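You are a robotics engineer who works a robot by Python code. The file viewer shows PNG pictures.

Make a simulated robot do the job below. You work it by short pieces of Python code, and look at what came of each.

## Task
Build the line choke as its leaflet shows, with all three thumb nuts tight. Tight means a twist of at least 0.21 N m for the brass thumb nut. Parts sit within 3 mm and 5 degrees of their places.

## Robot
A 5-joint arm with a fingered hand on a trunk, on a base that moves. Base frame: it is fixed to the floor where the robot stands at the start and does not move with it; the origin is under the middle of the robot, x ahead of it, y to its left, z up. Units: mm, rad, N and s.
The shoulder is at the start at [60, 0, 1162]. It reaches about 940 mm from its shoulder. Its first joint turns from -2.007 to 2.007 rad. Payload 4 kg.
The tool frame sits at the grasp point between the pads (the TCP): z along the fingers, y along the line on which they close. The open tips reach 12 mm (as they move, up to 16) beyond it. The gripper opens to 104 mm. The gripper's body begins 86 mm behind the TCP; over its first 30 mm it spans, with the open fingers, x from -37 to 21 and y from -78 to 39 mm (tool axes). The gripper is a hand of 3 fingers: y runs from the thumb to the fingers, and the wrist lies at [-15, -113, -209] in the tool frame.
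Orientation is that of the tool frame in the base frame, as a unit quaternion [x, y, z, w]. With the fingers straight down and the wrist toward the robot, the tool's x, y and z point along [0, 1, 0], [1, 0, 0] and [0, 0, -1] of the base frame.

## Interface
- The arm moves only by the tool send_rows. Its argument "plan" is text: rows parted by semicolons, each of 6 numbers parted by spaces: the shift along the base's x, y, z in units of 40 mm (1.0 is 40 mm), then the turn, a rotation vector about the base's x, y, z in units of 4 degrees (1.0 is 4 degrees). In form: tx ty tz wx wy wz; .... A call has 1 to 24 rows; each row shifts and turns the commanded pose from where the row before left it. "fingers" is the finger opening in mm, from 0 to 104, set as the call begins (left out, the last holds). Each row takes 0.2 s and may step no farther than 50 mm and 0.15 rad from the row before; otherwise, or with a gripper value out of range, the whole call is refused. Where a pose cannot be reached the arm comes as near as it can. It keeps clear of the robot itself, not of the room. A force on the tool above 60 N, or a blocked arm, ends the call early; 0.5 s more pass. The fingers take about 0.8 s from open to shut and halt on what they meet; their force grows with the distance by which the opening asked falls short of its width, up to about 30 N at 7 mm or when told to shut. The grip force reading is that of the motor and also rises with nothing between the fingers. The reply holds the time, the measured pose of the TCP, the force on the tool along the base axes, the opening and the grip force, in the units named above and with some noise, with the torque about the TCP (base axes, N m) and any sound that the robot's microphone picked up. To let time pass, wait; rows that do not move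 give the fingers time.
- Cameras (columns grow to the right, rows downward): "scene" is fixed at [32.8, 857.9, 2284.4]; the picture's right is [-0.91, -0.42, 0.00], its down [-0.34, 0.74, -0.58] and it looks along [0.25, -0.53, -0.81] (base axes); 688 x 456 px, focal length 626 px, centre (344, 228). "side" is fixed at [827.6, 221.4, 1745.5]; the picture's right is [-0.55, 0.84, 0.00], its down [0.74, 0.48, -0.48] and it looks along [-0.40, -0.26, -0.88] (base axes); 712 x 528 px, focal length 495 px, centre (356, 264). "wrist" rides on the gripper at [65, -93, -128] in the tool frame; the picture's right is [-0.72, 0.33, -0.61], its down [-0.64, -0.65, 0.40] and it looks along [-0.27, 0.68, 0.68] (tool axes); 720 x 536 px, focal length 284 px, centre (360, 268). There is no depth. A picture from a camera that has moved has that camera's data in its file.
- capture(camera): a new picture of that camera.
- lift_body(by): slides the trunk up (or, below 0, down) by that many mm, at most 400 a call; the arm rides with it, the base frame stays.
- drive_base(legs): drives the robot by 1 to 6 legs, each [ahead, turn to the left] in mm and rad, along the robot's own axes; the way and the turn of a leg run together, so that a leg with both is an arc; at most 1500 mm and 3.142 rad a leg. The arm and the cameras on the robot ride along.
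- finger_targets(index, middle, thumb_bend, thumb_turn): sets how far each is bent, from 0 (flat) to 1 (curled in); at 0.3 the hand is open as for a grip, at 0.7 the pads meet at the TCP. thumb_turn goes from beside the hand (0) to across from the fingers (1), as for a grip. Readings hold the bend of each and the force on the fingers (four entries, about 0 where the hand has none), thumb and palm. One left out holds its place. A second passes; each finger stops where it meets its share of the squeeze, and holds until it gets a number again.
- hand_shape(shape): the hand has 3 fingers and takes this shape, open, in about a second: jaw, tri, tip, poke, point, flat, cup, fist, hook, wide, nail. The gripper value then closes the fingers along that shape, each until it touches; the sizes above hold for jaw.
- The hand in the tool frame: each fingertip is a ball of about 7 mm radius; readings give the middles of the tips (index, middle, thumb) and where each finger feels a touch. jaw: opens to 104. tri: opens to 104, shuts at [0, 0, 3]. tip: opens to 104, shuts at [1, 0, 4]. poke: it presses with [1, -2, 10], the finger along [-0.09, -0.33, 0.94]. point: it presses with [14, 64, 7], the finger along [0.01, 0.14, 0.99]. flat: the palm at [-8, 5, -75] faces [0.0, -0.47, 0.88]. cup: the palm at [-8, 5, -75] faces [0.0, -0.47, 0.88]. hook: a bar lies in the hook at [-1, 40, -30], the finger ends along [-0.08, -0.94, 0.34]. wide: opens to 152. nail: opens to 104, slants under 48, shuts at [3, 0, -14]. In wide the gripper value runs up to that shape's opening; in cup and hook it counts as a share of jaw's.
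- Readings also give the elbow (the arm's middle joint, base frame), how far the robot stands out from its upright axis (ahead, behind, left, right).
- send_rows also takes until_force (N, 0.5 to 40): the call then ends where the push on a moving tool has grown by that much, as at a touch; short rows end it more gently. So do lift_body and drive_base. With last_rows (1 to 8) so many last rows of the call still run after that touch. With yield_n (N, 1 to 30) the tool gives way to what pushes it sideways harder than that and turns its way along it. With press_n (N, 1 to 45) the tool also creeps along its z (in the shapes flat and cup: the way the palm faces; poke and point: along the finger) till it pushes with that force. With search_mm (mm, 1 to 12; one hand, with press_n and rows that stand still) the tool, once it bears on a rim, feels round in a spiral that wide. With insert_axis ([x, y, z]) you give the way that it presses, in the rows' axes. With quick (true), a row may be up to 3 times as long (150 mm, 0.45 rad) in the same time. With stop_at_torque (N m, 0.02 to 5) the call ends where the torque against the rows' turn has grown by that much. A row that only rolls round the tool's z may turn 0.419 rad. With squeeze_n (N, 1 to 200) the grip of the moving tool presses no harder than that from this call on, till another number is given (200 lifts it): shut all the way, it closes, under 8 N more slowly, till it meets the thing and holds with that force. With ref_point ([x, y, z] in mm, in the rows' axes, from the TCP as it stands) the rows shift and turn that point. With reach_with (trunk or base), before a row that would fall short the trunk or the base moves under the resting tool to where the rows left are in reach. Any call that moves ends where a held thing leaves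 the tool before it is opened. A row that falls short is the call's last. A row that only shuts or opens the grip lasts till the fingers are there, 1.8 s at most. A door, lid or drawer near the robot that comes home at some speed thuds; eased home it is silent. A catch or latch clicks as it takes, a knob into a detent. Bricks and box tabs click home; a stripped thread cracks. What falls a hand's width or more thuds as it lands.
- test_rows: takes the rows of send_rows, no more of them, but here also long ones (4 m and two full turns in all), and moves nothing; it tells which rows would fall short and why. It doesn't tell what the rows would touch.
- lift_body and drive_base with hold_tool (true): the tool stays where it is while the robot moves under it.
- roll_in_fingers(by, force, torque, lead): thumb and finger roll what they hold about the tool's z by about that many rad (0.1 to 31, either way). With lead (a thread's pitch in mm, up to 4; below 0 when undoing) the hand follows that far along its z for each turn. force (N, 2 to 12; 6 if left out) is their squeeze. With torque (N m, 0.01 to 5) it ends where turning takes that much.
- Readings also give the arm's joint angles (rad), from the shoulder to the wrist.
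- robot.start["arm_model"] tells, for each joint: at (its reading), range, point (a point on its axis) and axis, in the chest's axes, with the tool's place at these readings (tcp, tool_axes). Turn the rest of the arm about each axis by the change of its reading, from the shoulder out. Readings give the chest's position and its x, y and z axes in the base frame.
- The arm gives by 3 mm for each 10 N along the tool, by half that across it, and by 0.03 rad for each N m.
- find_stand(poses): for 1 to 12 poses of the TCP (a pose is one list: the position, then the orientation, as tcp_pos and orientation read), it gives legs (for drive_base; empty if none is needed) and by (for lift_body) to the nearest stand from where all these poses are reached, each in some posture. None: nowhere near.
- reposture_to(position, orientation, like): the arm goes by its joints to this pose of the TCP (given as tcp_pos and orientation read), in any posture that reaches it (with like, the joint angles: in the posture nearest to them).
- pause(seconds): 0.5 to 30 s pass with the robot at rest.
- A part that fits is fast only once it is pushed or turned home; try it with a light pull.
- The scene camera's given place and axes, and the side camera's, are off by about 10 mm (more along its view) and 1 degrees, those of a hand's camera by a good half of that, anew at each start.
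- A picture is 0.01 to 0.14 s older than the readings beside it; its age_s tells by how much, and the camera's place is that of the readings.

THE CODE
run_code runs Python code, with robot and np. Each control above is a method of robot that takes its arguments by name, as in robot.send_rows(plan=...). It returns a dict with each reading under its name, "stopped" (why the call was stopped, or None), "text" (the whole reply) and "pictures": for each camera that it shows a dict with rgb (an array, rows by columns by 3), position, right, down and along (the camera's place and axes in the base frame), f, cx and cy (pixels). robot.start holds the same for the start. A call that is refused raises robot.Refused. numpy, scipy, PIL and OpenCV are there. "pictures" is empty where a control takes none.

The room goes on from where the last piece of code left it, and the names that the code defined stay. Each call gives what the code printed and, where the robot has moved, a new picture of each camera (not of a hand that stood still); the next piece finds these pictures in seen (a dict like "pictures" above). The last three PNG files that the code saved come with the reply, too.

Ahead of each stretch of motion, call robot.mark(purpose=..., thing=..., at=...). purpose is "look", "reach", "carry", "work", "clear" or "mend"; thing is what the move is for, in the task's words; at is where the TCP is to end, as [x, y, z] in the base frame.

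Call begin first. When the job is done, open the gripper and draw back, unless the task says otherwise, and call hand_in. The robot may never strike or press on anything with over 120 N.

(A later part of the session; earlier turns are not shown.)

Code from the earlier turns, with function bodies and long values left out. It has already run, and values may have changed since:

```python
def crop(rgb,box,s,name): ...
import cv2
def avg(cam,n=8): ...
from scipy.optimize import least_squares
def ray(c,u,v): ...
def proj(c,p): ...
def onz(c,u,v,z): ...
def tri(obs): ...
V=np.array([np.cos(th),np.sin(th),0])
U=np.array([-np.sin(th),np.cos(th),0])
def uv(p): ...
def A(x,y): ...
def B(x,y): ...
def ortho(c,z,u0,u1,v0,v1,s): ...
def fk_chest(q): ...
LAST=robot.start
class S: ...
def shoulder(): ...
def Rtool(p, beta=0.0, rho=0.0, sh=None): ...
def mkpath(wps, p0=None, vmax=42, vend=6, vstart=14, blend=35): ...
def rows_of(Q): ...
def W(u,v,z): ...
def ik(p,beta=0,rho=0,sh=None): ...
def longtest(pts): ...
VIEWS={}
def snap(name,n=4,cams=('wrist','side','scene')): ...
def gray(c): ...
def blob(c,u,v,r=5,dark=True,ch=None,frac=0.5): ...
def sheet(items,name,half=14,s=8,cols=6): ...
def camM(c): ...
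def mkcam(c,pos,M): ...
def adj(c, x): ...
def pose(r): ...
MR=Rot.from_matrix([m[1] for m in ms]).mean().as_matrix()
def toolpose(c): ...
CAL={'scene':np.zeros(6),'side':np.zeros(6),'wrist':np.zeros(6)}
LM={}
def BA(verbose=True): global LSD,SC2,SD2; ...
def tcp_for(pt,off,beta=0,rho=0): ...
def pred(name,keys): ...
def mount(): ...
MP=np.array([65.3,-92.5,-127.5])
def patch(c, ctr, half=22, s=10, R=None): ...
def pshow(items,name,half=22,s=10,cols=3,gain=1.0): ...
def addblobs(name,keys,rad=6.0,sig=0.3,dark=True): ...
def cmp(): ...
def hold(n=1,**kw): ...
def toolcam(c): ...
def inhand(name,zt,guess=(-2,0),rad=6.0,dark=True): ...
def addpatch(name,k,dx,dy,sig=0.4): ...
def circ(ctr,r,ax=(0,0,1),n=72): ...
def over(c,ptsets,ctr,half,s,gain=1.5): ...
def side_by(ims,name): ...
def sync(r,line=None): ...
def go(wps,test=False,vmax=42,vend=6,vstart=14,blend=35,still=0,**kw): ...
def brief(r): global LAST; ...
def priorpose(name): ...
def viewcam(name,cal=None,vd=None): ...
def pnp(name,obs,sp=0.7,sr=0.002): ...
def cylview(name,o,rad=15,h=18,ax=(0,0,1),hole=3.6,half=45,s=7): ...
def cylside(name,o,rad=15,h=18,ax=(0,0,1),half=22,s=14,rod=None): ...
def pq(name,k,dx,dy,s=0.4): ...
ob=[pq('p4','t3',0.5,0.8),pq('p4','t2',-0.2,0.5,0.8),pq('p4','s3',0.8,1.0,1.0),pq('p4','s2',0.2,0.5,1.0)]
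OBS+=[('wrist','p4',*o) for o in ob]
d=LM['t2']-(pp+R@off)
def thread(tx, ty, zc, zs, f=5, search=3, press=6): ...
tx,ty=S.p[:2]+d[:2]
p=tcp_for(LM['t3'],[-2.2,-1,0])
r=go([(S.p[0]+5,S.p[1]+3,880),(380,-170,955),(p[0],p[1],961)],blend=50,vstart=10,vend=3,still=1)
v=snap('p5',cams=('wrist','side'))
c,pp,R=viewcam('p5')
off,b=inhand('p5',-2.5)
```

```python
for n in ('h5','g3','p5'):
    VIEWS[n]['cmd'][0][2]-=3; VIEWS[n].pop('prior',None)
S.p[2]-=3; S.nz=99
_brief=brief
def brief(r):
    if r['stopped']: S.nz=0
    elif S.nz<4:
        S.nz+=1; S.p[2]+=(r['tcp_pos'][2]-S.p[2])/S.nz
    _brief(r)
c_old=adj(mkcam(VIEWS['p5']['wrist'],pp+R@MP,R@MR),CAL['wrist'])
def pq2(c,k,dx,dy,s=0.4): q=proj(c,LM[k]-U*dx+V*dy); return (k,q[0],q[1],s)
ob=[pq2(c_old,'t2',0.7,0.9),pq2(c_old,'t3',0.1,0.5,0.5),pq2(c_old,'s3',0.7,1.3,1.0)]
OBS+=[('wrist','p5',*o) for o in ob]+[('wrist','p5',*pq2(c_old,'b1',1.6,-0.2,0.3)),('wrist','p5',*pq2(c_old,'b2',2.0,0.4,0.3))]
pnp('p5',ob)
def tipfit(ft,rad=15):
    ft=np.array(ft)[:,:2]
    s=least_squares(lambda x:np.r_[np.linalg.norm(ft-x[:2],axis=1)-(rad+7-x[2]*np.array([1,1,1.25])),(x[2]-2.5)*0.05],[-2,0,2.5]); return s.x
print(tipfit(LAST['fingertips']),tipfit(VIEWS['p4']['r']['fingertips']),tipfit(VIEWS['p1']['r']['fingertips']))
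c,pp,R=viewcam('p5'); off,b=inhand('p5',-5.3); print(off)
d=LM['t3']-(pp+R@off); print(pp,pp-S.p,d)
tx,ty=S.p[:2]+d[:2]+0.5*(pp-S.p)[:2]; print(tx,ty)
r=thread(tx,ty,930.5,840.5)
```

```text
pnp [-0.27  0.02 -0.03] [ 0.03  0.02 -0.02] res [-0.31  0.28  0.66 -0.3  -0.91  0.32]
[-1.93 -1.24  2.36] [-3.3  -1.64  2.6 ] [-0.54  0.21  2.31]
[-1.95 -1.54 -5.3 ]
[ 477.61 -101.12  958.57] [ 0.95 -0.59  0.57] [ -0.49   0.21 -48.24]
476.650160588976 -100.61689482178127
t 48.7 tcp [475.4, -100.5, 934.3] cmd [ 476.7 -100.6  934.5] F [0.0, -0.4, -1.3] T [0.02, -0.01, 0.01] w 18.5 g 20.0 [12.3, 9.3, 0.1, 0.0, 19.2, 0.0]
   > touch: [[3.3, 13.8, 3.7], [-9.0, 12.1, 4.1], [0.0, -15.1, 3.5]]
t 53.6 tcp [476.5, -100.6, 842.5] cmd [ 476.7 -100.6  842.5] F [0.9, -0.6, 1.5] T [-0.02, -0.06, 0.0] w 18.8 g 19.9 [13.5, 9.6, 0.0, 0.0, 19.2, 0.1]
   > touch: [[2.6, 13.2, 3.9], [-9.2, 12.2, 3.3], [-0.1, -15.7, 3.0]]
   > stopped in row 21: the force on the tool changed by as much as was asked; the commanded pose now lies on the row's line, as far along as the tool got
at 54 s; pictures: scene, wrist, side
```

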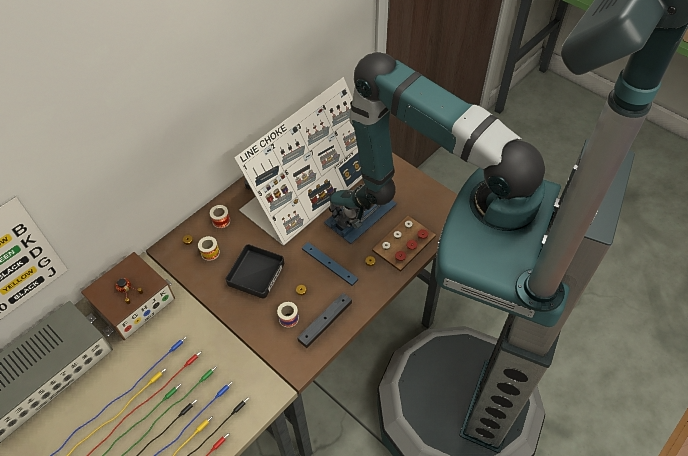

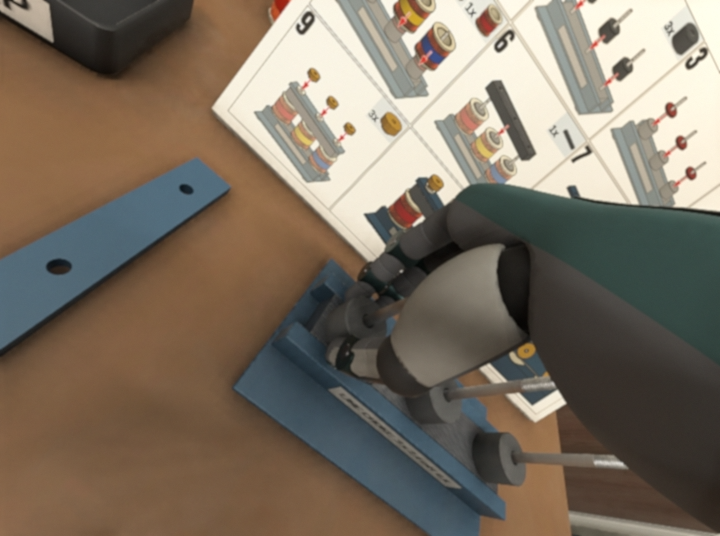

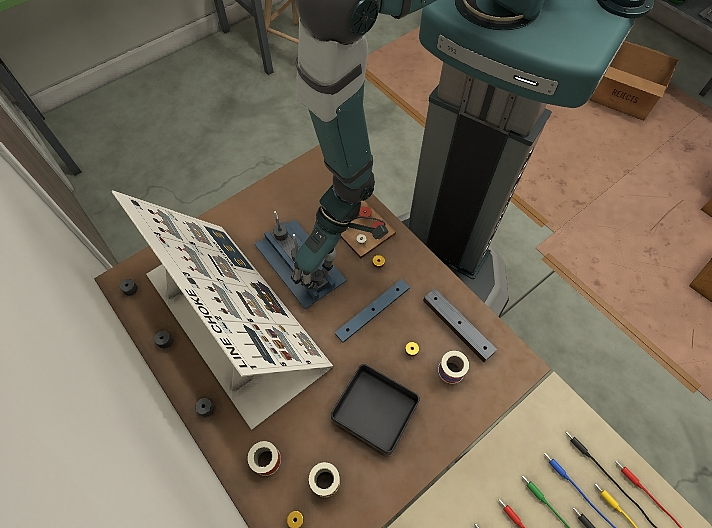

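```python
def brief(r,moved=False):
    if r['stopped']: S.nz=0
    elif moved and S.nz<4:
        S.nz+=1; S.p[2]+=(r['tcp_pos'][2]-S.p[2])/S.nz
    _brief(r)
def go(wps,test=False,vmax=42,vend=6,vstart=14,blend=35,still=0,**kw):
    Q=mkpath(wps,vmax=vmax,vend=vend,vstart=vstart,blend=blend); rows,poses=rows_of(Q)
    for i in range(still): rows.append('0 0 0 0 0 0'); poses.append(poses[-1])
    Dmin=min((ik(x[0],x[2],x[3]) or {'D':999})['D'] for x in poses); Dmax=max((ik(x[0],x[2],x[3]) or {'D':999})['D'] for x in poses)
    assert Dmin>274 and Dmax<697,(Dmin,Dmax)
    if test:
        print(len(rows),robot.test_rows(plan='; '.join(rows[:24]))['text']); return
    for a in range(0,len(rows),24):
        p0=S.p.copy(); r=robot.send_rows(plan='; '.join(rows[a:a+24]),**kw)
        ps=poses[min(a+24,len(rows))-1]; S.p,S.R,S.beta,S.rho=ps[0].copy(),ps[1],ps[2],ps[3]
        if r['stopped']: sync(r,[p0]+[x[0] for x in poses[a:a+24]])
        brief(r,moved=vend<=8 and np.linalg.norm(S.p-p0)>8)
        if r['stopped']: break
    return r
BA()
for k in ['t1','t2','t3','r1','r2','r3','w1','w2','w3']: print(k,LM[k],LSD[k])
robot.mark(purpose='clear',thing='third core ring',at=[tx,ty,937])
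r=hold(1,fingers=40)
p=tcp_for(LM['r3'],[-2.2,-1,0])
r=go([(tx,ty,936)],vend=25)
robot.mark(purpose='reach',thing='left red gap disc',at=[p[0],p[1],824])
r=go([(tx-45,ty+6,945),(p[0]+25,p[1]-4,885),(p[0],p[1],868),(p[0],p[1],843)],blend=40,vend=4,still=1)
v=snap('h6',cams=('wrist','side')); c=viewcam('h6')[0]
pshow([(c,LM[k],[3.3,15,11],k) for k in ['r3','r2','w3','w2','n1']],'a.png',gain=1.3)
crop(v['wrist']['rgb'],(240,200,480,440),4,'b.png')
```

```text
cost 27.2 n 355
scene [12.2  -1.92 -2.07] [-0.29 -0.22  0.83] sd [5.71 6.26 3.78] [0.2  0.18 0.13]
side [ -1.99  -1.01 -11.7 ] [0.55 0.25 0.07] sd [3.07 3.3  2.33] [0.17 0.16 0.14]
wrist [-0.77  2.62  7.42] [-0.1   0.03 -0.02] sd [0.63 0.66 1.11] [0.11 0.13 0.1 ]
t1 [ 428.84 -234.55  915.91] [0.6  0.96 1.19]
t2 [ 452.32 -168.66  915.87] [0.58 0.9  1.19]
t3 [ 475.76 -102.78  915.92] [0.62 0.87 1.2 ]
r1 [ 255.73 -161.56  821.59] [0.58 0.74 2.01]
r2 [ 270.59 -114.71  821.59] [1.34 1.49 2.01]
r3 [286.67 -66.42 821.59] [1.34 1.44 2.01]
w1 [ 305.21 -177.34  821.87] [0.53 0.76 1.33]
w2 [ 320.48 -130.01  821.87] [0.73 0.89 1.34]
w3 [336.8  -82.22 821.87] [0.75 0.87 1.34]
t 54.7 tcp [476.2, -101.2, 842.6] cmd [ 476.7 -100.6  842.5] F [-0.2, 0.4, -0.1] T [-0.02, 0.02, -0.01] w 40.6 g 0.0 [0.0, 0.0, 0.0, 0.0, 0.0, 0.0]
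   > mean force: [0.63, -0.2, 0.45]
t 55.9 tcp [475.9, -100.8, 933.8] cmd [ 476.7 -100.6  936. ] F [-0.2, -0.3, 0.4] T [0.01, -0.01, 0.0] w 40.5 g 0.0 [0.0, 0.0, 0.1, 0.0, 0.0, 0.1]
t 58.3 tcp [289.3, -64.4, 841.5] cmd [288.3 -64.7 841.5] F [-0.7, 0.2, -0.2] T [-0.03, -0.02, -0.02] w 40.5 g 0.1 [0.0, 0.0, 0.0, 0.0, 0.0, 0.1]
at 58 s; pictures: scene, wrist, side, a.png, b.png
```

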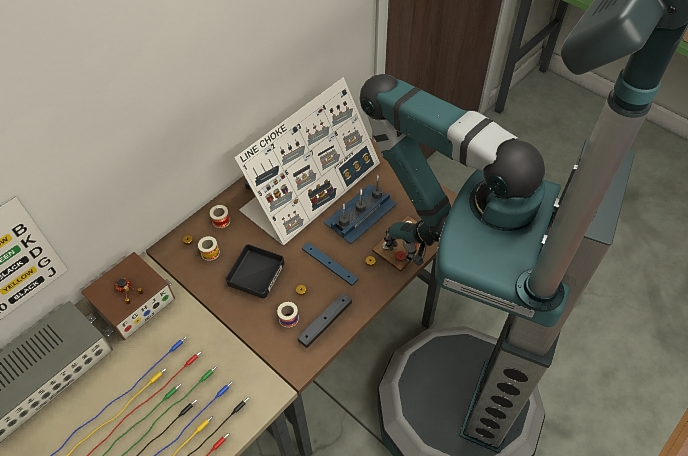

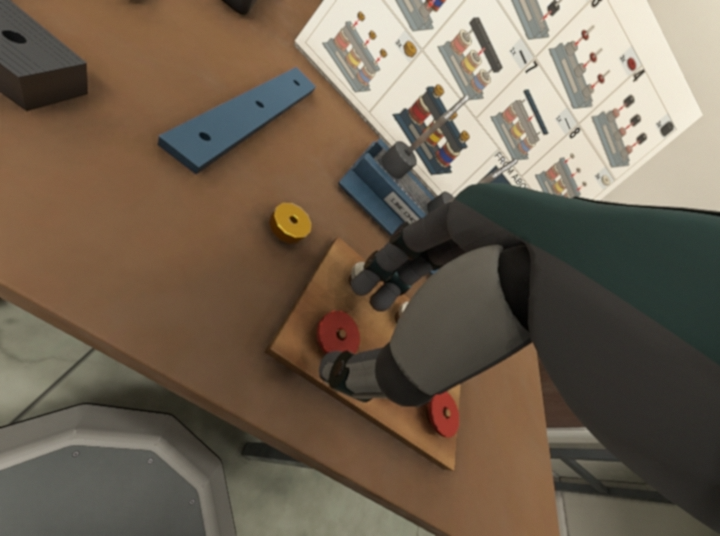

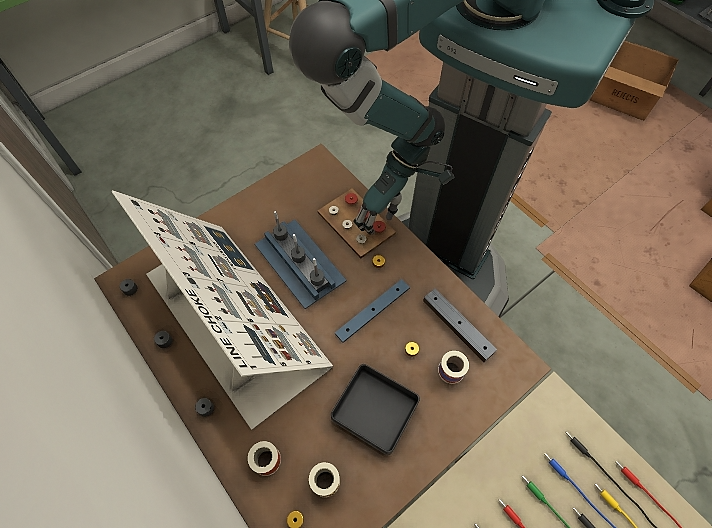

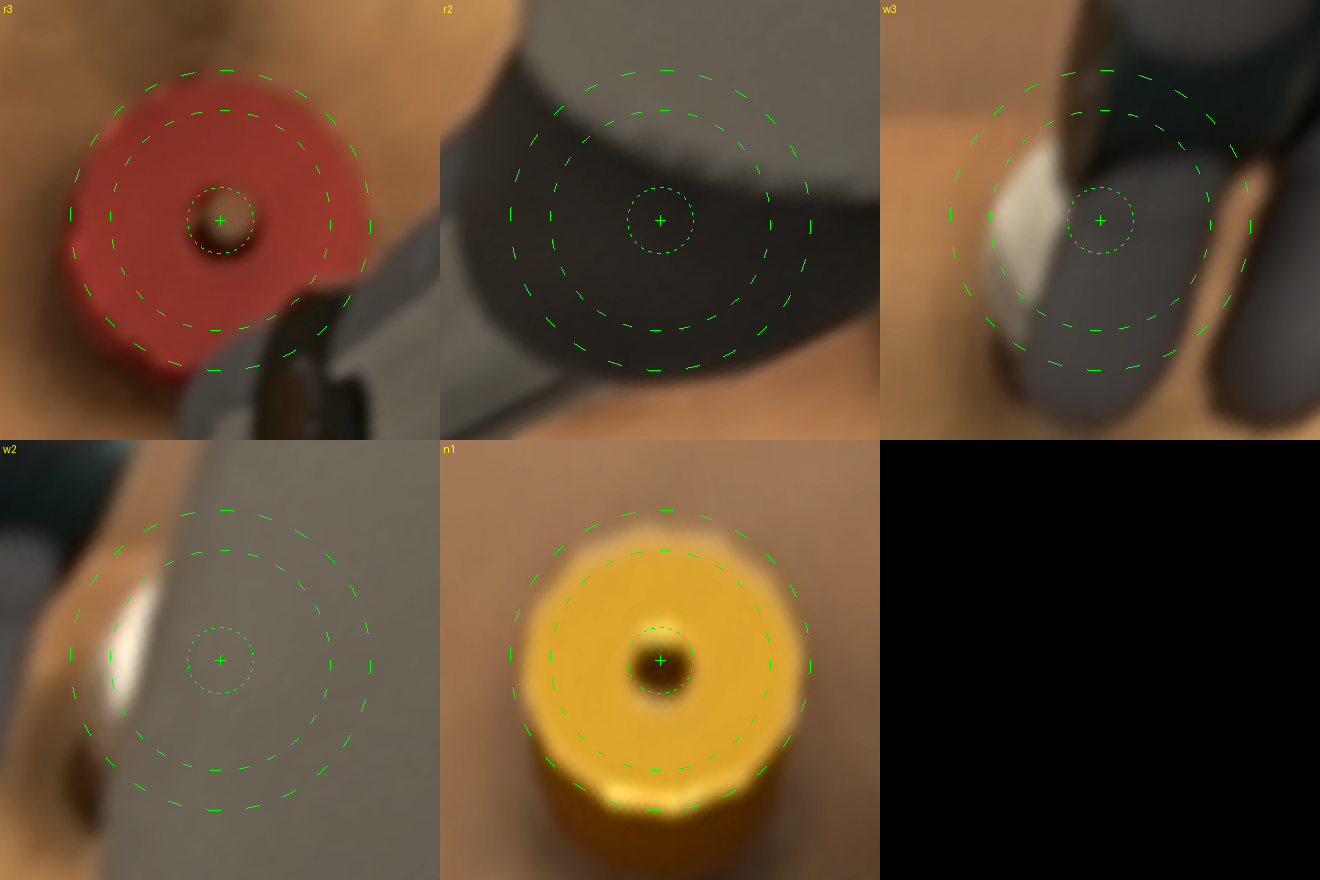

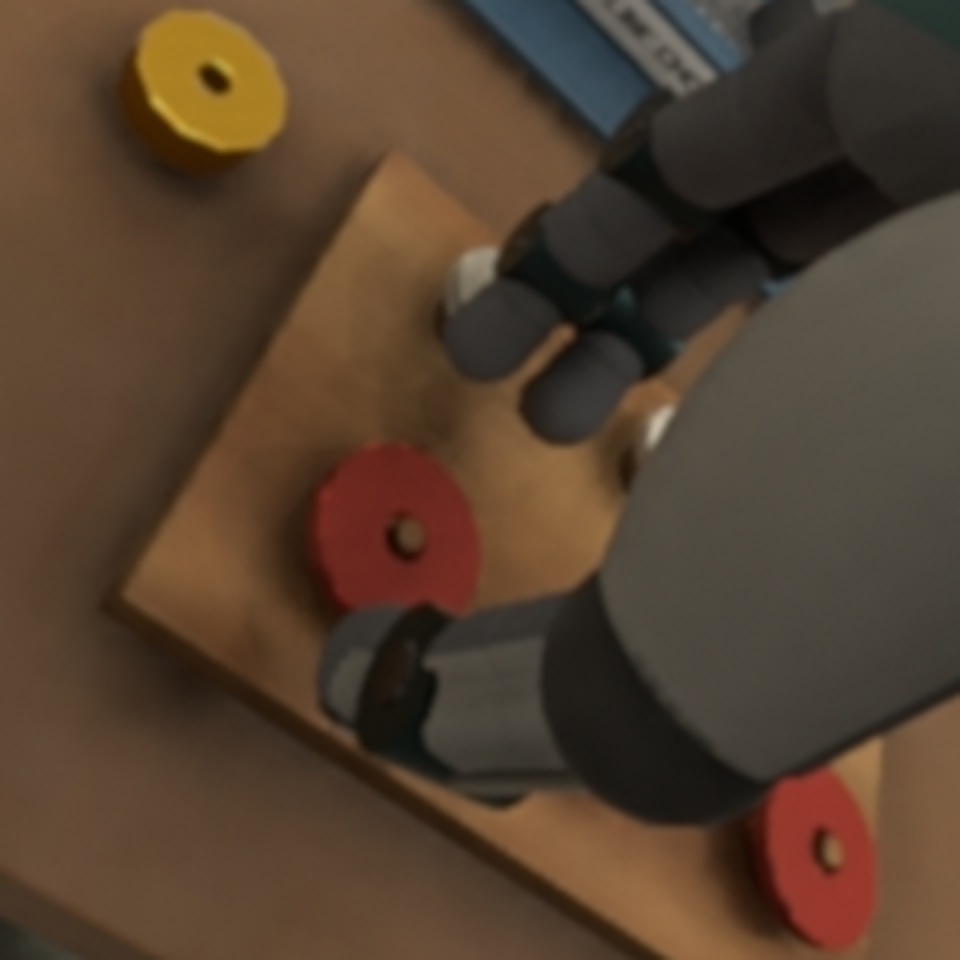

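```python
def fitcircle(c,ctr,rad,ch,sign=1,band=2.5,arcs=None,R=None,ret=False):
    # edge of a round face in the plane of ctr; ch: channel weights with inside high
    ex,ey=(-U,V) if R is None else (-R[:,0],R[:,1])
    g=(np.asarray(c['rgb'],np.float32)@np.array(ch,np.float32))*sign; ctr=np.array(ctr,float); r0=rad
    for it in range(3):
        ang=np.radians(np.arange(0,360,5.)); 
        if arcs: ang=np.array([a for a in ang if any(lo<=np.degrees(a)<=hi for lo,hi in arcs)])
        rs=r0+np.arange(-band,band+.01,0.1); D=np.cos(ang)[:,None]*ex+np.sin(ang)[:,None]*ey
        q=proj(c,ctr+rs[None,:,None]*D[:,None,:]).astype(np.float32); G=cv2.remap(g,q[...,0]-.5,q[...,1]-.5,cv2.INTER_CUBIC)
        dG=-np.gradient(cv2.GaussianBlur(G,(9,1),2),axis=1); w=np.clip(dG-0.5*dG.max(1,keepdims=True),0,None); re=(w*rs).sum(1)/(w.sum(1)+1e-9); st=dG.max(1)
        ok=st>0.4*np.percentile(st,75)
        s=least_squares(lambda x:np.r_[(re-(x[0]*np.cos(ang)+x[1]*np.sin(ang)+x[2]))[ok],(x[2]-rad)*1.0],[0,0,r0],loss='cauchy',f_scale=0.25)
        ctr=ctr+s.x[0]*ex+s.x[1]*ey; r0=s.x[2]
    return ctr,r0,np.median(np.abs(s.fun))
RED=(1,-1.6,0)
for n,k in (('h6','r3'),('h6','r1'),('h5','r1')):
    c=viewcam(n)[0]; q,rr,e=fitcircle(c,LM[k],15,RED); print(n,k,q-LM[k],rr,e)
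    if n=='h6': OBS.append(('wrist',n,k,*proj(c,q),0.4))
addblobs('h6',['b1','b2','b3','y1'],rad=6,sig=0.5); addpatch('h6','n1',0.2,-0.7,0.4)
BA()
for k in ['t1','t2','t3','r1','r2','r3','w1','n1','b2','y1']: print(k,LM[k],LSD[k])
c,pp,R=viewcam('h6'); print(pp,pp-S.p)
```

```text
h6 r3 [-1.31  0.82  0.  ] 15.468908425425932 0.20367905420159182
h6 r1 [-0.78  0.35  0.  ] 14.90162939020539 0.2092667442677829
h5 r1 [-0.07  0.02  0.  ] 14.998233272731035 0.03367757335069044
b1 [296.64  82.91] d [-0.59  1.49]
b2 [259.78 104.38] d [-0.77  1.51]
b3 [204.82 136.6 ] d [-0.84  1.42]
y1 [14.14 36.94] d [-0.25  3.31]
cost 29.0 n 375
scene [12.99  0.54 -4.14] [-0.22 -0.25  0.81] sd [5.26 5.5  3.13] [0.18 0.17 0.11]
side [ -1.15  -0.16 -12.61] [0.58 0.2  0.09] sd [2.99 3.05 1.96] [0.16 0.16 0.12]
wrist [-0.65  2.67  7.69] [-0.07 -0.01 -0.04] sd [0.59 0.63 0.98] [0.1  0.12 0.08]
t1 [ 428.99 -234.8   915.67] [0.59 0.83 1.08]
t2 [ 452.47 -168.83  915.63] [0.57 0.8  1.08]
t3 [ 475.87 -102.91  915.68] [0.62 0.79 1.09]
r1 [ 255.57 -161.85  820.99] [0.51 0.61 1.12]
r2 [ 270.49 -114.87  820.99] [1.28 1.33 1.13]
r3 [286.05 -66.09 820.99] [0.62 0.7  1.13]
w1 [ 305.2  -177.59  821.4 ] [0.51 0.66 1.16]
n1 [358.84 -22.68 813.49] [0.7  0.76 1.22]
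b2 [461.26  27.46 806.42] [0.72 0.82 1.21]
y1 [374.15 126.27 818.67] [0.83 0.79 1.27]
[288.58 -64.65 841.49] [ 0.23  0.02 -0.01]
at 58 s; pictures: none, as the robot has not moved
```

```python
p=tcp_for(LM['r3'],[-2.0,-0.7,0])
r=go([(p[0],p[1],822.8)],vstart=8,vend=3)
r=hold(1,fingers=0,squeeze_n=8); print(r['fingertips'])
v=snap('g4',cams=('wrist',))
p=tcp_for(LM['t3'],[-2.0,-0.7,0])
robot.mark(purpose='carry',thing='left red gap disc onto the left rod',at=[p[0],p[1],851])
r=go([(S.p[0],S.p[1],842)],vstart=4,vend=8,vmax=8); print(r['fingertips'])
v=snap('g5',cams=('wrist',))
side_by([cylview(n,[-2,-0.7,1.8],h=2.5,hole=4) for n in ('g4','g5')],'a.png')
```

```text
t 59.2 tcp [286.7, -63.5, 825.0] cmd [287.4 -64.4 823.9] F [-0.2, 0.0, 0.4] T [-0.02, -0.06, 0.02] w 40.5 g 0.1 [0.1, 0.1, 0.1, 0.0, 0.0, 0.0]
t 60.9 tcp [286.7, -63.5, 825.1] cmd [287.4 -64.4 823.9] F [0.2, -0.3, 0.4] T [0.02, 0.0, 0.0] w 21.4 g 8.3 [3.8, 3.6, 0.1, 0.0, 6.9, 0.1]
   > mean force: [0.15, -0.15, 0.09]
   > touch: [[3.6, 14.3, 4.2], [-7.9, 13.5, 4.2], [0.6, -14.0, 3.3]]
[[6.3, 19.1, 3.9], [-10.4, 17.7, 3.8], [0.5, -19.3, 3.2]]
t 62.0 tcp [286.9, -64.4, 843.4] cmd [287.4 -64.4 842.5] F [-0.2, 0.3, 0.4] T [0.0, 0.02, -0.02] w 23.7 g 5.9 [3.0, 3.3, 0.0, 0.1, 5.7, 0.1]
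   > touch: [[3.2, 13.9, 4.0], [-8.8, 13.7, 3.8], [1.0, -13.8, 2.8]]
[[6.8, 17.9, 3.9], [-10.5, 16.4, 3.9], [0.7, -19.7, 2.9]]
at 62 s; pictures: scene, wrist, side, a.png
```

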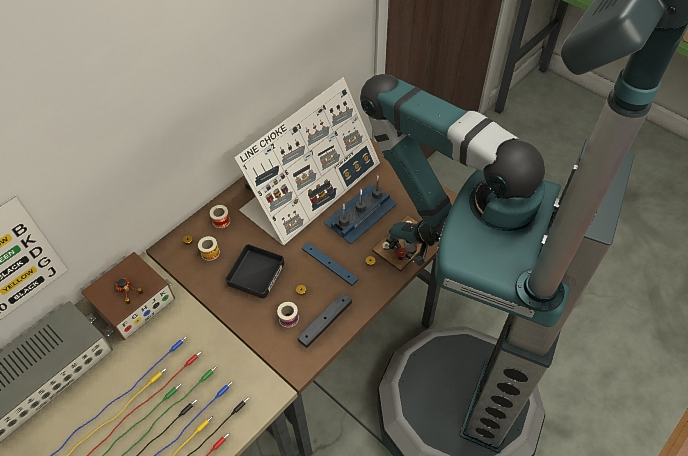

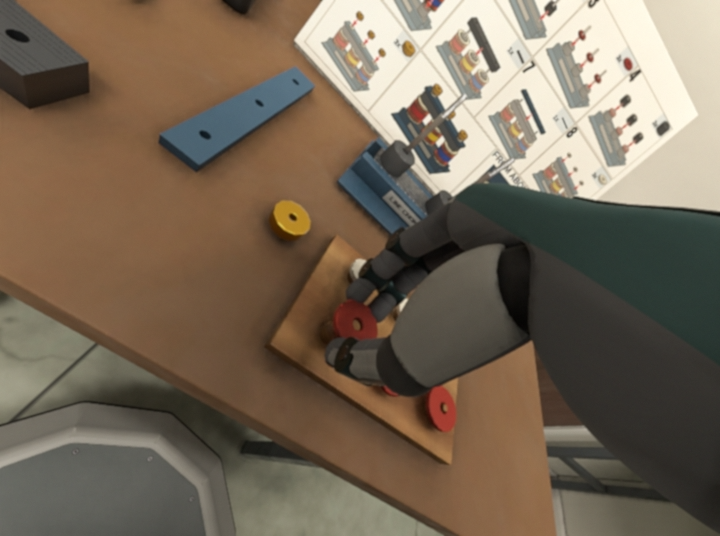

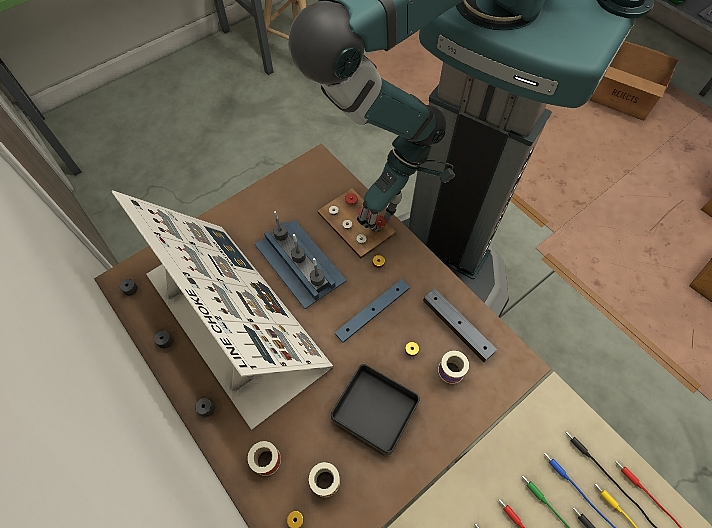

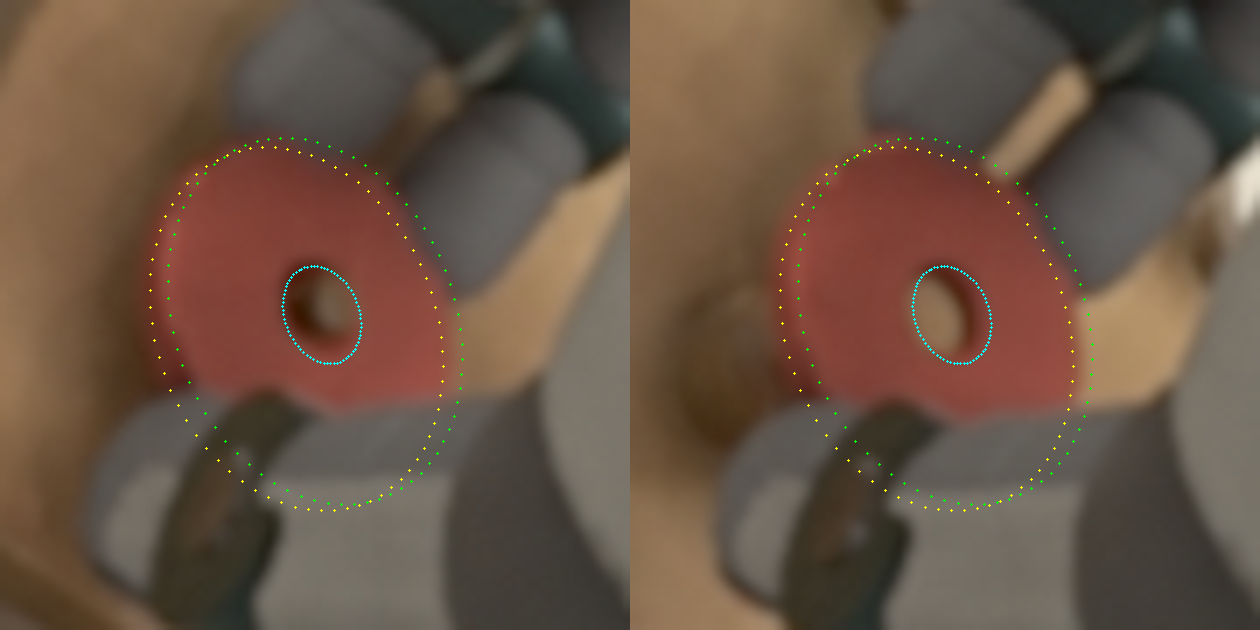

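```python
def disc_inhand(name,zt,rad=15,ch=RED,guess=(-1.5,-0.5),arcs=None):
    tc=toolcam(VIEWS[name]['wrist']); q,rr,e=fitcircle(tc,[guess[0],guess[1],zt],rad,ch,R=np.eye(3),arcs=arcs); return q,rr,e
ARC=[(0,215),(340,360)]
for n in ('g4','g5'): print(disc_inhand(n,2.8,arcs=ARC),tipfit(VIEWS[n]['r']['fingertips']))
p=tcp_for(LM['t3'],[-1.0,-0.7,0])
r=go([(S.p[0]+25,S.p[1]-4,880),(p[0]-75,p[1]+7,945),(p[0],p[1],947)],blend=50,vend=3,still=1)
v=snap('p6',cams=('wrist','side')); c,pp,R=viewcam('p6'); off,rr,e=disc_inhand('p6',2.8,arcs=ARC); print(off,rr,e,tipfit(r['fingertips']),pp+R@off-LM['t3'])
pshow([(c,LM[k],[2.2,3],k) for k in ['t2','t3','b1','b2']],'a.png',gain=1.2,half=16,cols=4)
side_by([cylview('p6',off,h=2.5,hole=4),cylside('p6',off,h=2.5,rod='t3')],'b.png')
```

```text
(array([-1.41, -1.36,  2.8 ]), np.float64(15.6362716545951), np.float64(0.1608753926780846)) [-0.53  0.24  1.94]
(array([-1.38, -1.6 ,  2.8 ]), np.float64(15.559648719252097), np.float64(0.19630942468648982)) [-0.32 -0.53  2.24]
t 64.1 tcp [475.7, -102.7, 946.7] cmd [ 476.8 -102.1  946.9] F [0.1, -0.2, -0.2] T [0.0, -0.01, -0.01] w 23.7 g 5.4 [3.1, 3.4, 0.0, 0.0, 5.5, 0.0]
   > touch: [[2.7, 13.9, 4.9], [-7.6, 13.0, 4.0], [0.4, -13.5, 2.8]]
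[-1.18 -1.61  2.8 ] 15.160293406983918 0.16029340698391792 [-0.32 -0.53  2.24] [-1.27 -1.01 27.9 ]
at 64 s; pictures: scene, wrist, side, a.png, b.png
```

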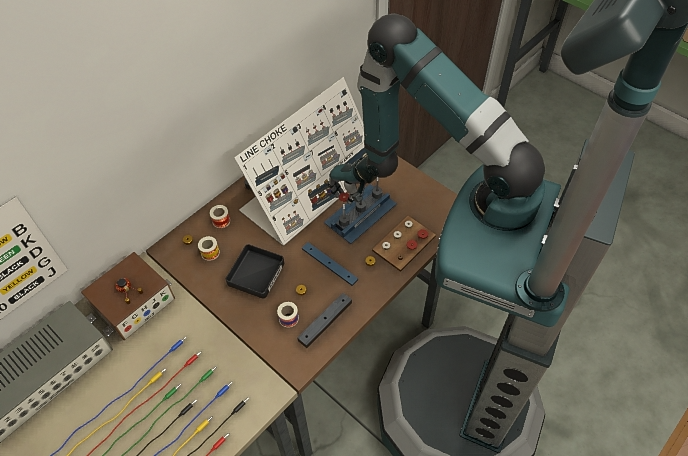

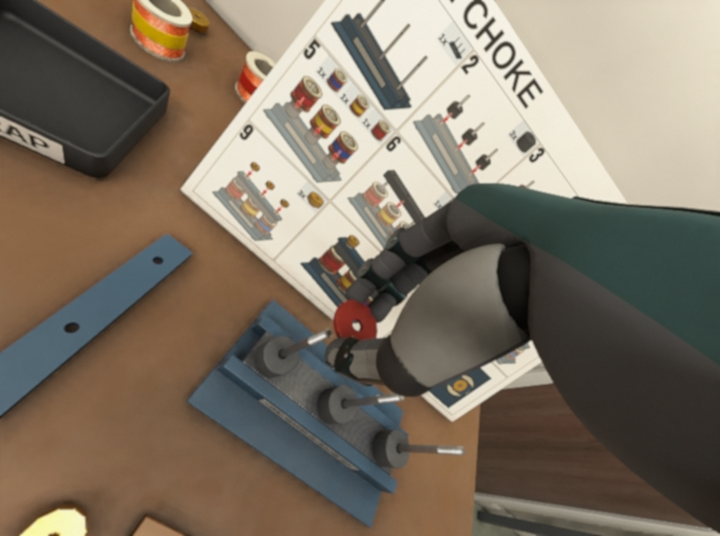

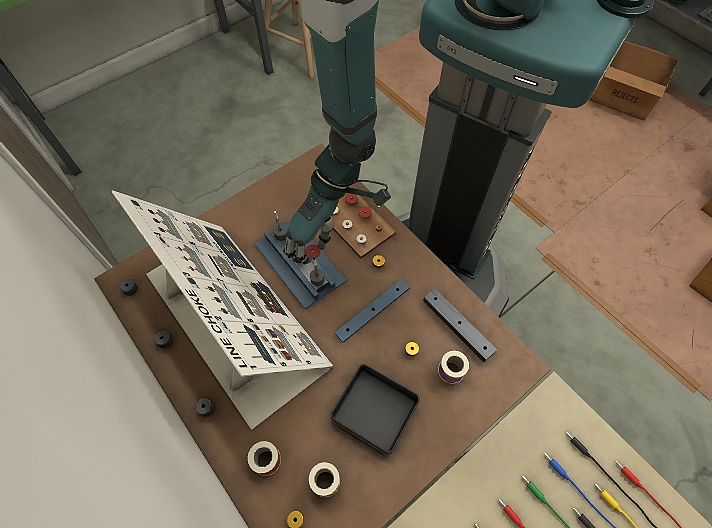

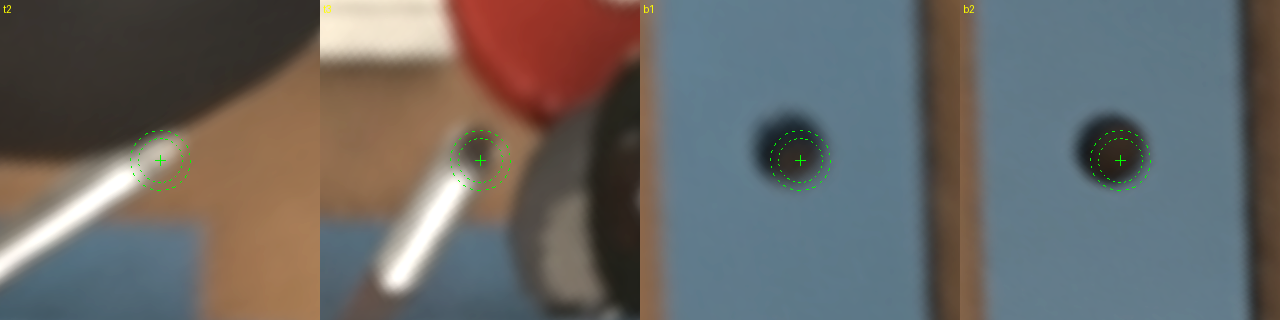

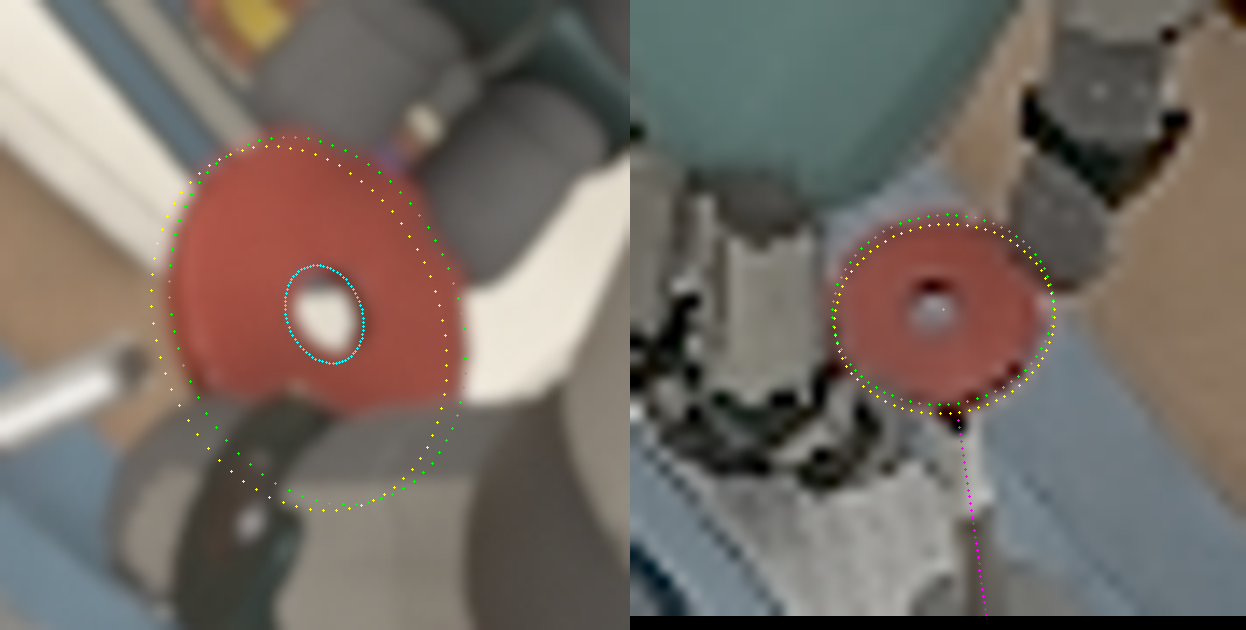

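```python
ob=[pq('p6','t3',-0.4,0.9),pq('p6','t2',0.2,1.0,0.6),pq('p6','b1',-1.0,1.0,0.4),pq('p6','b2',-0.7,1.0,0.4)]
pnp('p6',ob); OBS+=[('wrist','p6',*o) for o in ob]
c,pp,R=viewcam('p6'); off,rr,e=disc_inhand('p6',4.0,arcs=ARC); d=LM['t3']-(pp+R@off); print(off,pp-S.p,d)
tx,ty=S.p[:2]+d[:2]+0.4*(pp-S.p)[:2]; print(tx,ty)
r=thread(tx,ty,921.5,851.5,f=2.5)
```

```text
pnp [-0.76 -0.27 -0.46] [-0.02  0.06  0.02] res [ 0.25  0.   -0.67 -0.23  0.84  0.47 -0.58  0.26]
[-1.79 -0.75  4.  ] [-1.1  -1.36 -1.01] [  1.38   2.1  -26.25]
477.74746533113074 -100.57627931539525
t 65.0 tcp [475.4, -100.7, 925.4] cmd [ 477.7 -100.6  925.5] F [-0.8, 0.5, 0.5] T [-0.01, -0.03, -0.01] w 23.7 g 5.7 [3.1, 3.3, 0.0, 0.0, 5.3, 0.0]
   > touch: [[2.8, 13.9, 4.1], [-7.5, 12.9, 3.8], [1.1, -14.3, 3.1]]
t 69.0 tcp [477.1, -102.0, 853.2] cmd [ 477.7 -100.6  853.2] F [-0.5, 0.8, 0.7] T [-0.02, 0.01, -0.01] w 23.2 g 6.8 [2.8, 2.8, 0.0, 0.1, 5.8, 0.1]
   > touch: [[4.4, 14.5, 4.0], [-8.0, 13.1, 2.8], [1.0, -13.6, 2.5]]
   > stopped in row 17: the force on the tool changed by as much as was asked; the commanded pose now lies on the row's line, as far along as the tool got
at 69 s; pictures: scene, wrist, side
```

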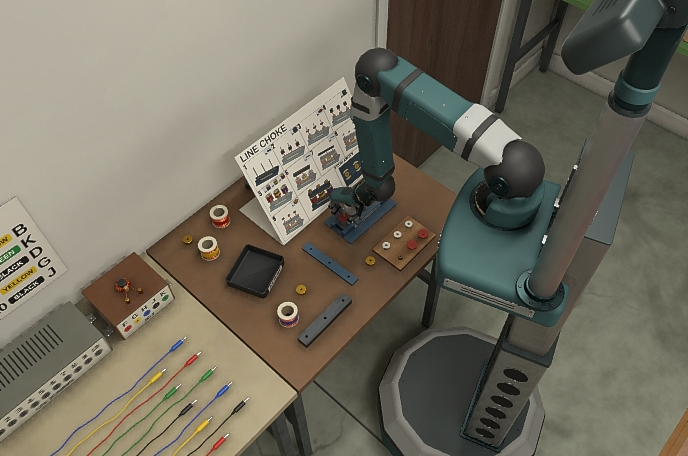

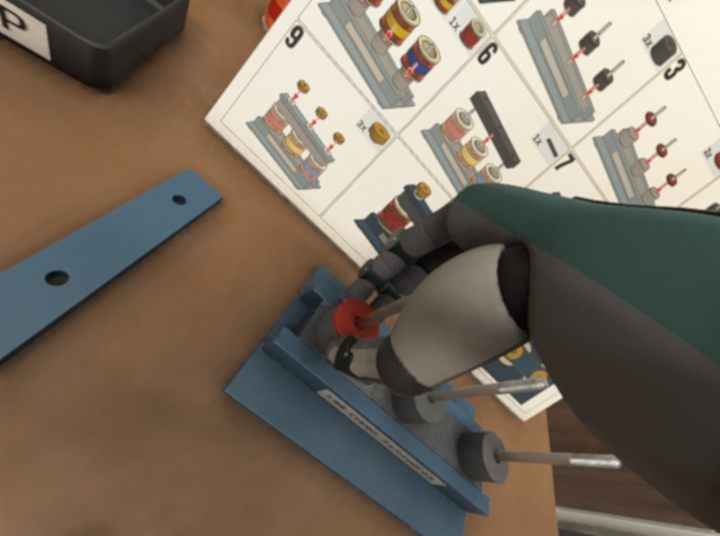

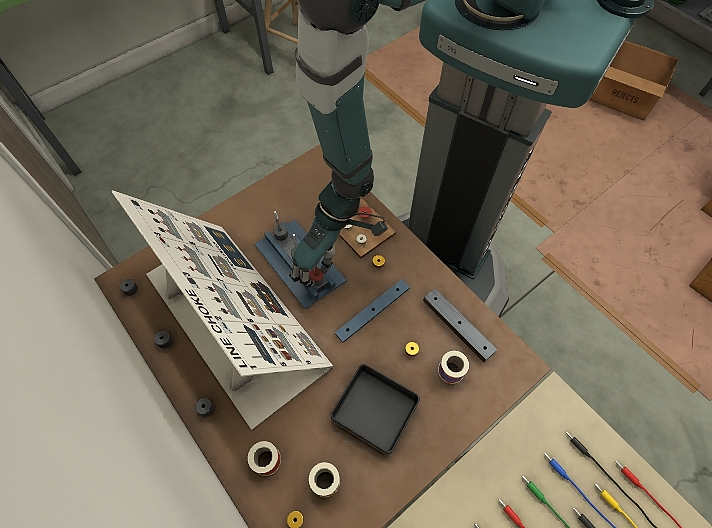

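```python
def release(thing,w,ztop=936,n=1):
    robot.mark(purpose='clear',thing=thing,at=[S.p[0],S.p[1],ztop])
    r=hold(n,fingers=w); r=go([(S.p[0],S.p[1],ztop)],vend=25); return r
def fetch_disc(k,rod,thing,tag,rad=15,ch=RED,w=None,zh=947,sq=8,dz=3.0,o=(-1.8,-0.7)):
    p=tcp_for(LM[k],[o[0],o[1],0]); a=S.p.copy(); dirn=(p-a)[:2]; dirn/=np.linalg.norm(dirn)
    robot.mark(purpose='reach',thing=thing,at=[p[0],p[1],LM[k][2]+dz])
    kw={} if w is None else {'fingers':w}
    r=go([(*(a[:2]+45*dirn),a[2]+7),(*(p[:2]-25*dirn),885),(p[0],p[1],868),(p[0],p[1],843)],blend=40,vend=4,still=1,**kw)
    v=snap('h'+tag,cams=('wrist',)); c,pp,R=viewcam('h'+tag)
    q,rr,e=fitcircle(c,LM[k]-[0,0,1.2],rad,ch); print('seen',q-LM[k],rr,e)
    assert np.linalg.norm((q-LM[k])[:2])<2.5 and abs(rr-rad)<1 and e<0.4
    tgt=(q+LM[k])/2; p=tcp_for(tgt,[o[0],o[1],0])
    r=go([(p[0],p[1],LM[k][2]+dz)],vstart=8,vend=3)
    r=hold(1,fingers=0,squeeze_n=sq); assert r['width']>2*rad-12
    p=tcp_for(LM[rod],[o[0],o[1],0]); a=S.p.copy()
    robot.mark(purpose='carry',thing=thing+' onto its rod',at=[p[0],p[1],851])
    r=go([(a[0],a[1],862),(*(a[:2]-25*dirn),885),(*(p[:2]+75*dirn),zh-2),(p[0],p[1],zh)],blend=45,vstart=5,vend=3,still=1)
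    v=snap('p'+tag,cams=('wrist','side')); return r
release('left red gap disc',40)
r=fetch_disc('r2','t2','middle red gap disc','7')
c,pp,R=viewcam('p7'); off,rr,e=disc_inhand('p7',4.0,arcs=ARC); print(off,rr,e,tipfit(r['fingertips']),pp+R@off-LM['t2'])
pshow([(c,LM[k],[2.2,3],k) for k in ['t1','t2','t3','b1']],'a.png',gain=1.2,half=16,cols=4)
side_by([cylview('p7',off-[0,0,1.2],h=2.5,hole=4),cylside('p7',off-[0,0,1.2],h=2.5,rod='t2')],'b.png')
```

```text
t 70.1 tcp [477.2, -102.2, 853.2] cmd [ 477.7 -100.6  853.2] F [-0.8, -0.7, 0.5] T [0.01, 0.0, 0.0] w 38.5 g 0.0 [0.0, 0.1, 0.1, 0.0, 0.1, 0.1]
   > mean force: [-0.29, 0.3, 0.16]
t 71.4 tcp [477.4, -100.7, 938.9] cmd [ 477.7 -100.6  936. ] F [-0.2, -0.9, -0.5] T [-0.01, -0.02, -0.01] w 38.6 g 0.1 [0.1, 0.0, 0.0, 0.0, 0.1, 0.1]
t 73.8 tcp [271.5, -113.0, 842.4] cmd [ 272.  -113.7  842.4] F [0.6, 0.8, -0.3] T [0.0, 0.01, 0.02] w 38.6 g 0.0 [0.0, 0.1, 0.1, 0.0, 0.0, 0.0]
seen [ 0.7   0.37 -1.2 ] 15.629336331035903 0.2427085829096125
t 74.7 tcp [272.1, -114.1, 823.9] cmd [ 272.4 -113.5  823.9] F [0.1, 0.8, 0.8] T [0.03, -0.01, -0.01] w 38.6 g 0.0 [0.1, 0.0, 0.0, 0.1, 0.1, 0.0]
t 76.1 tcp [272.1, -114.2, 824.0] cmd [ 272.4 -113.5  823.9] F [-1.4, 1.2, -0.6] T [0.01, -0.01, -0.01] w 21.8 g 7.7 [5.4, 2.0, 0.0, 0.0, 7.2, 0.0]
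   > mean force: [-0.08, 0.12, 0.17]
   > touch: [[5.1, 13.9, 4.3], [-8.4, 13.4, 3.6], [0.8, -13.9, 3.4]]
t 78.5 tcp [455.7, -168.2, 948.5] cmd [ 453.9 -167.5  947.5] F [-0.5, 1.1, -0.1] T [0.0, -0.02, -0.01] w 20.8 g 7.5 [5.4, 2.4, 0.1, 0.0, 7.5, 0.0]
   > touch: [[6.1, 14.1, 4.2], [-9.5, 11.9, 4.5], [0.9, -13.8, 3.6]]
[ 0.14 -0.46  4.  ] 15.550539464968853 0.3966714826525095 [-0.79  0.48  1.83] [ 2.16  0.78 28.94]
at 78 s; pictures: scene, wrist, side, a.png, b.png
```

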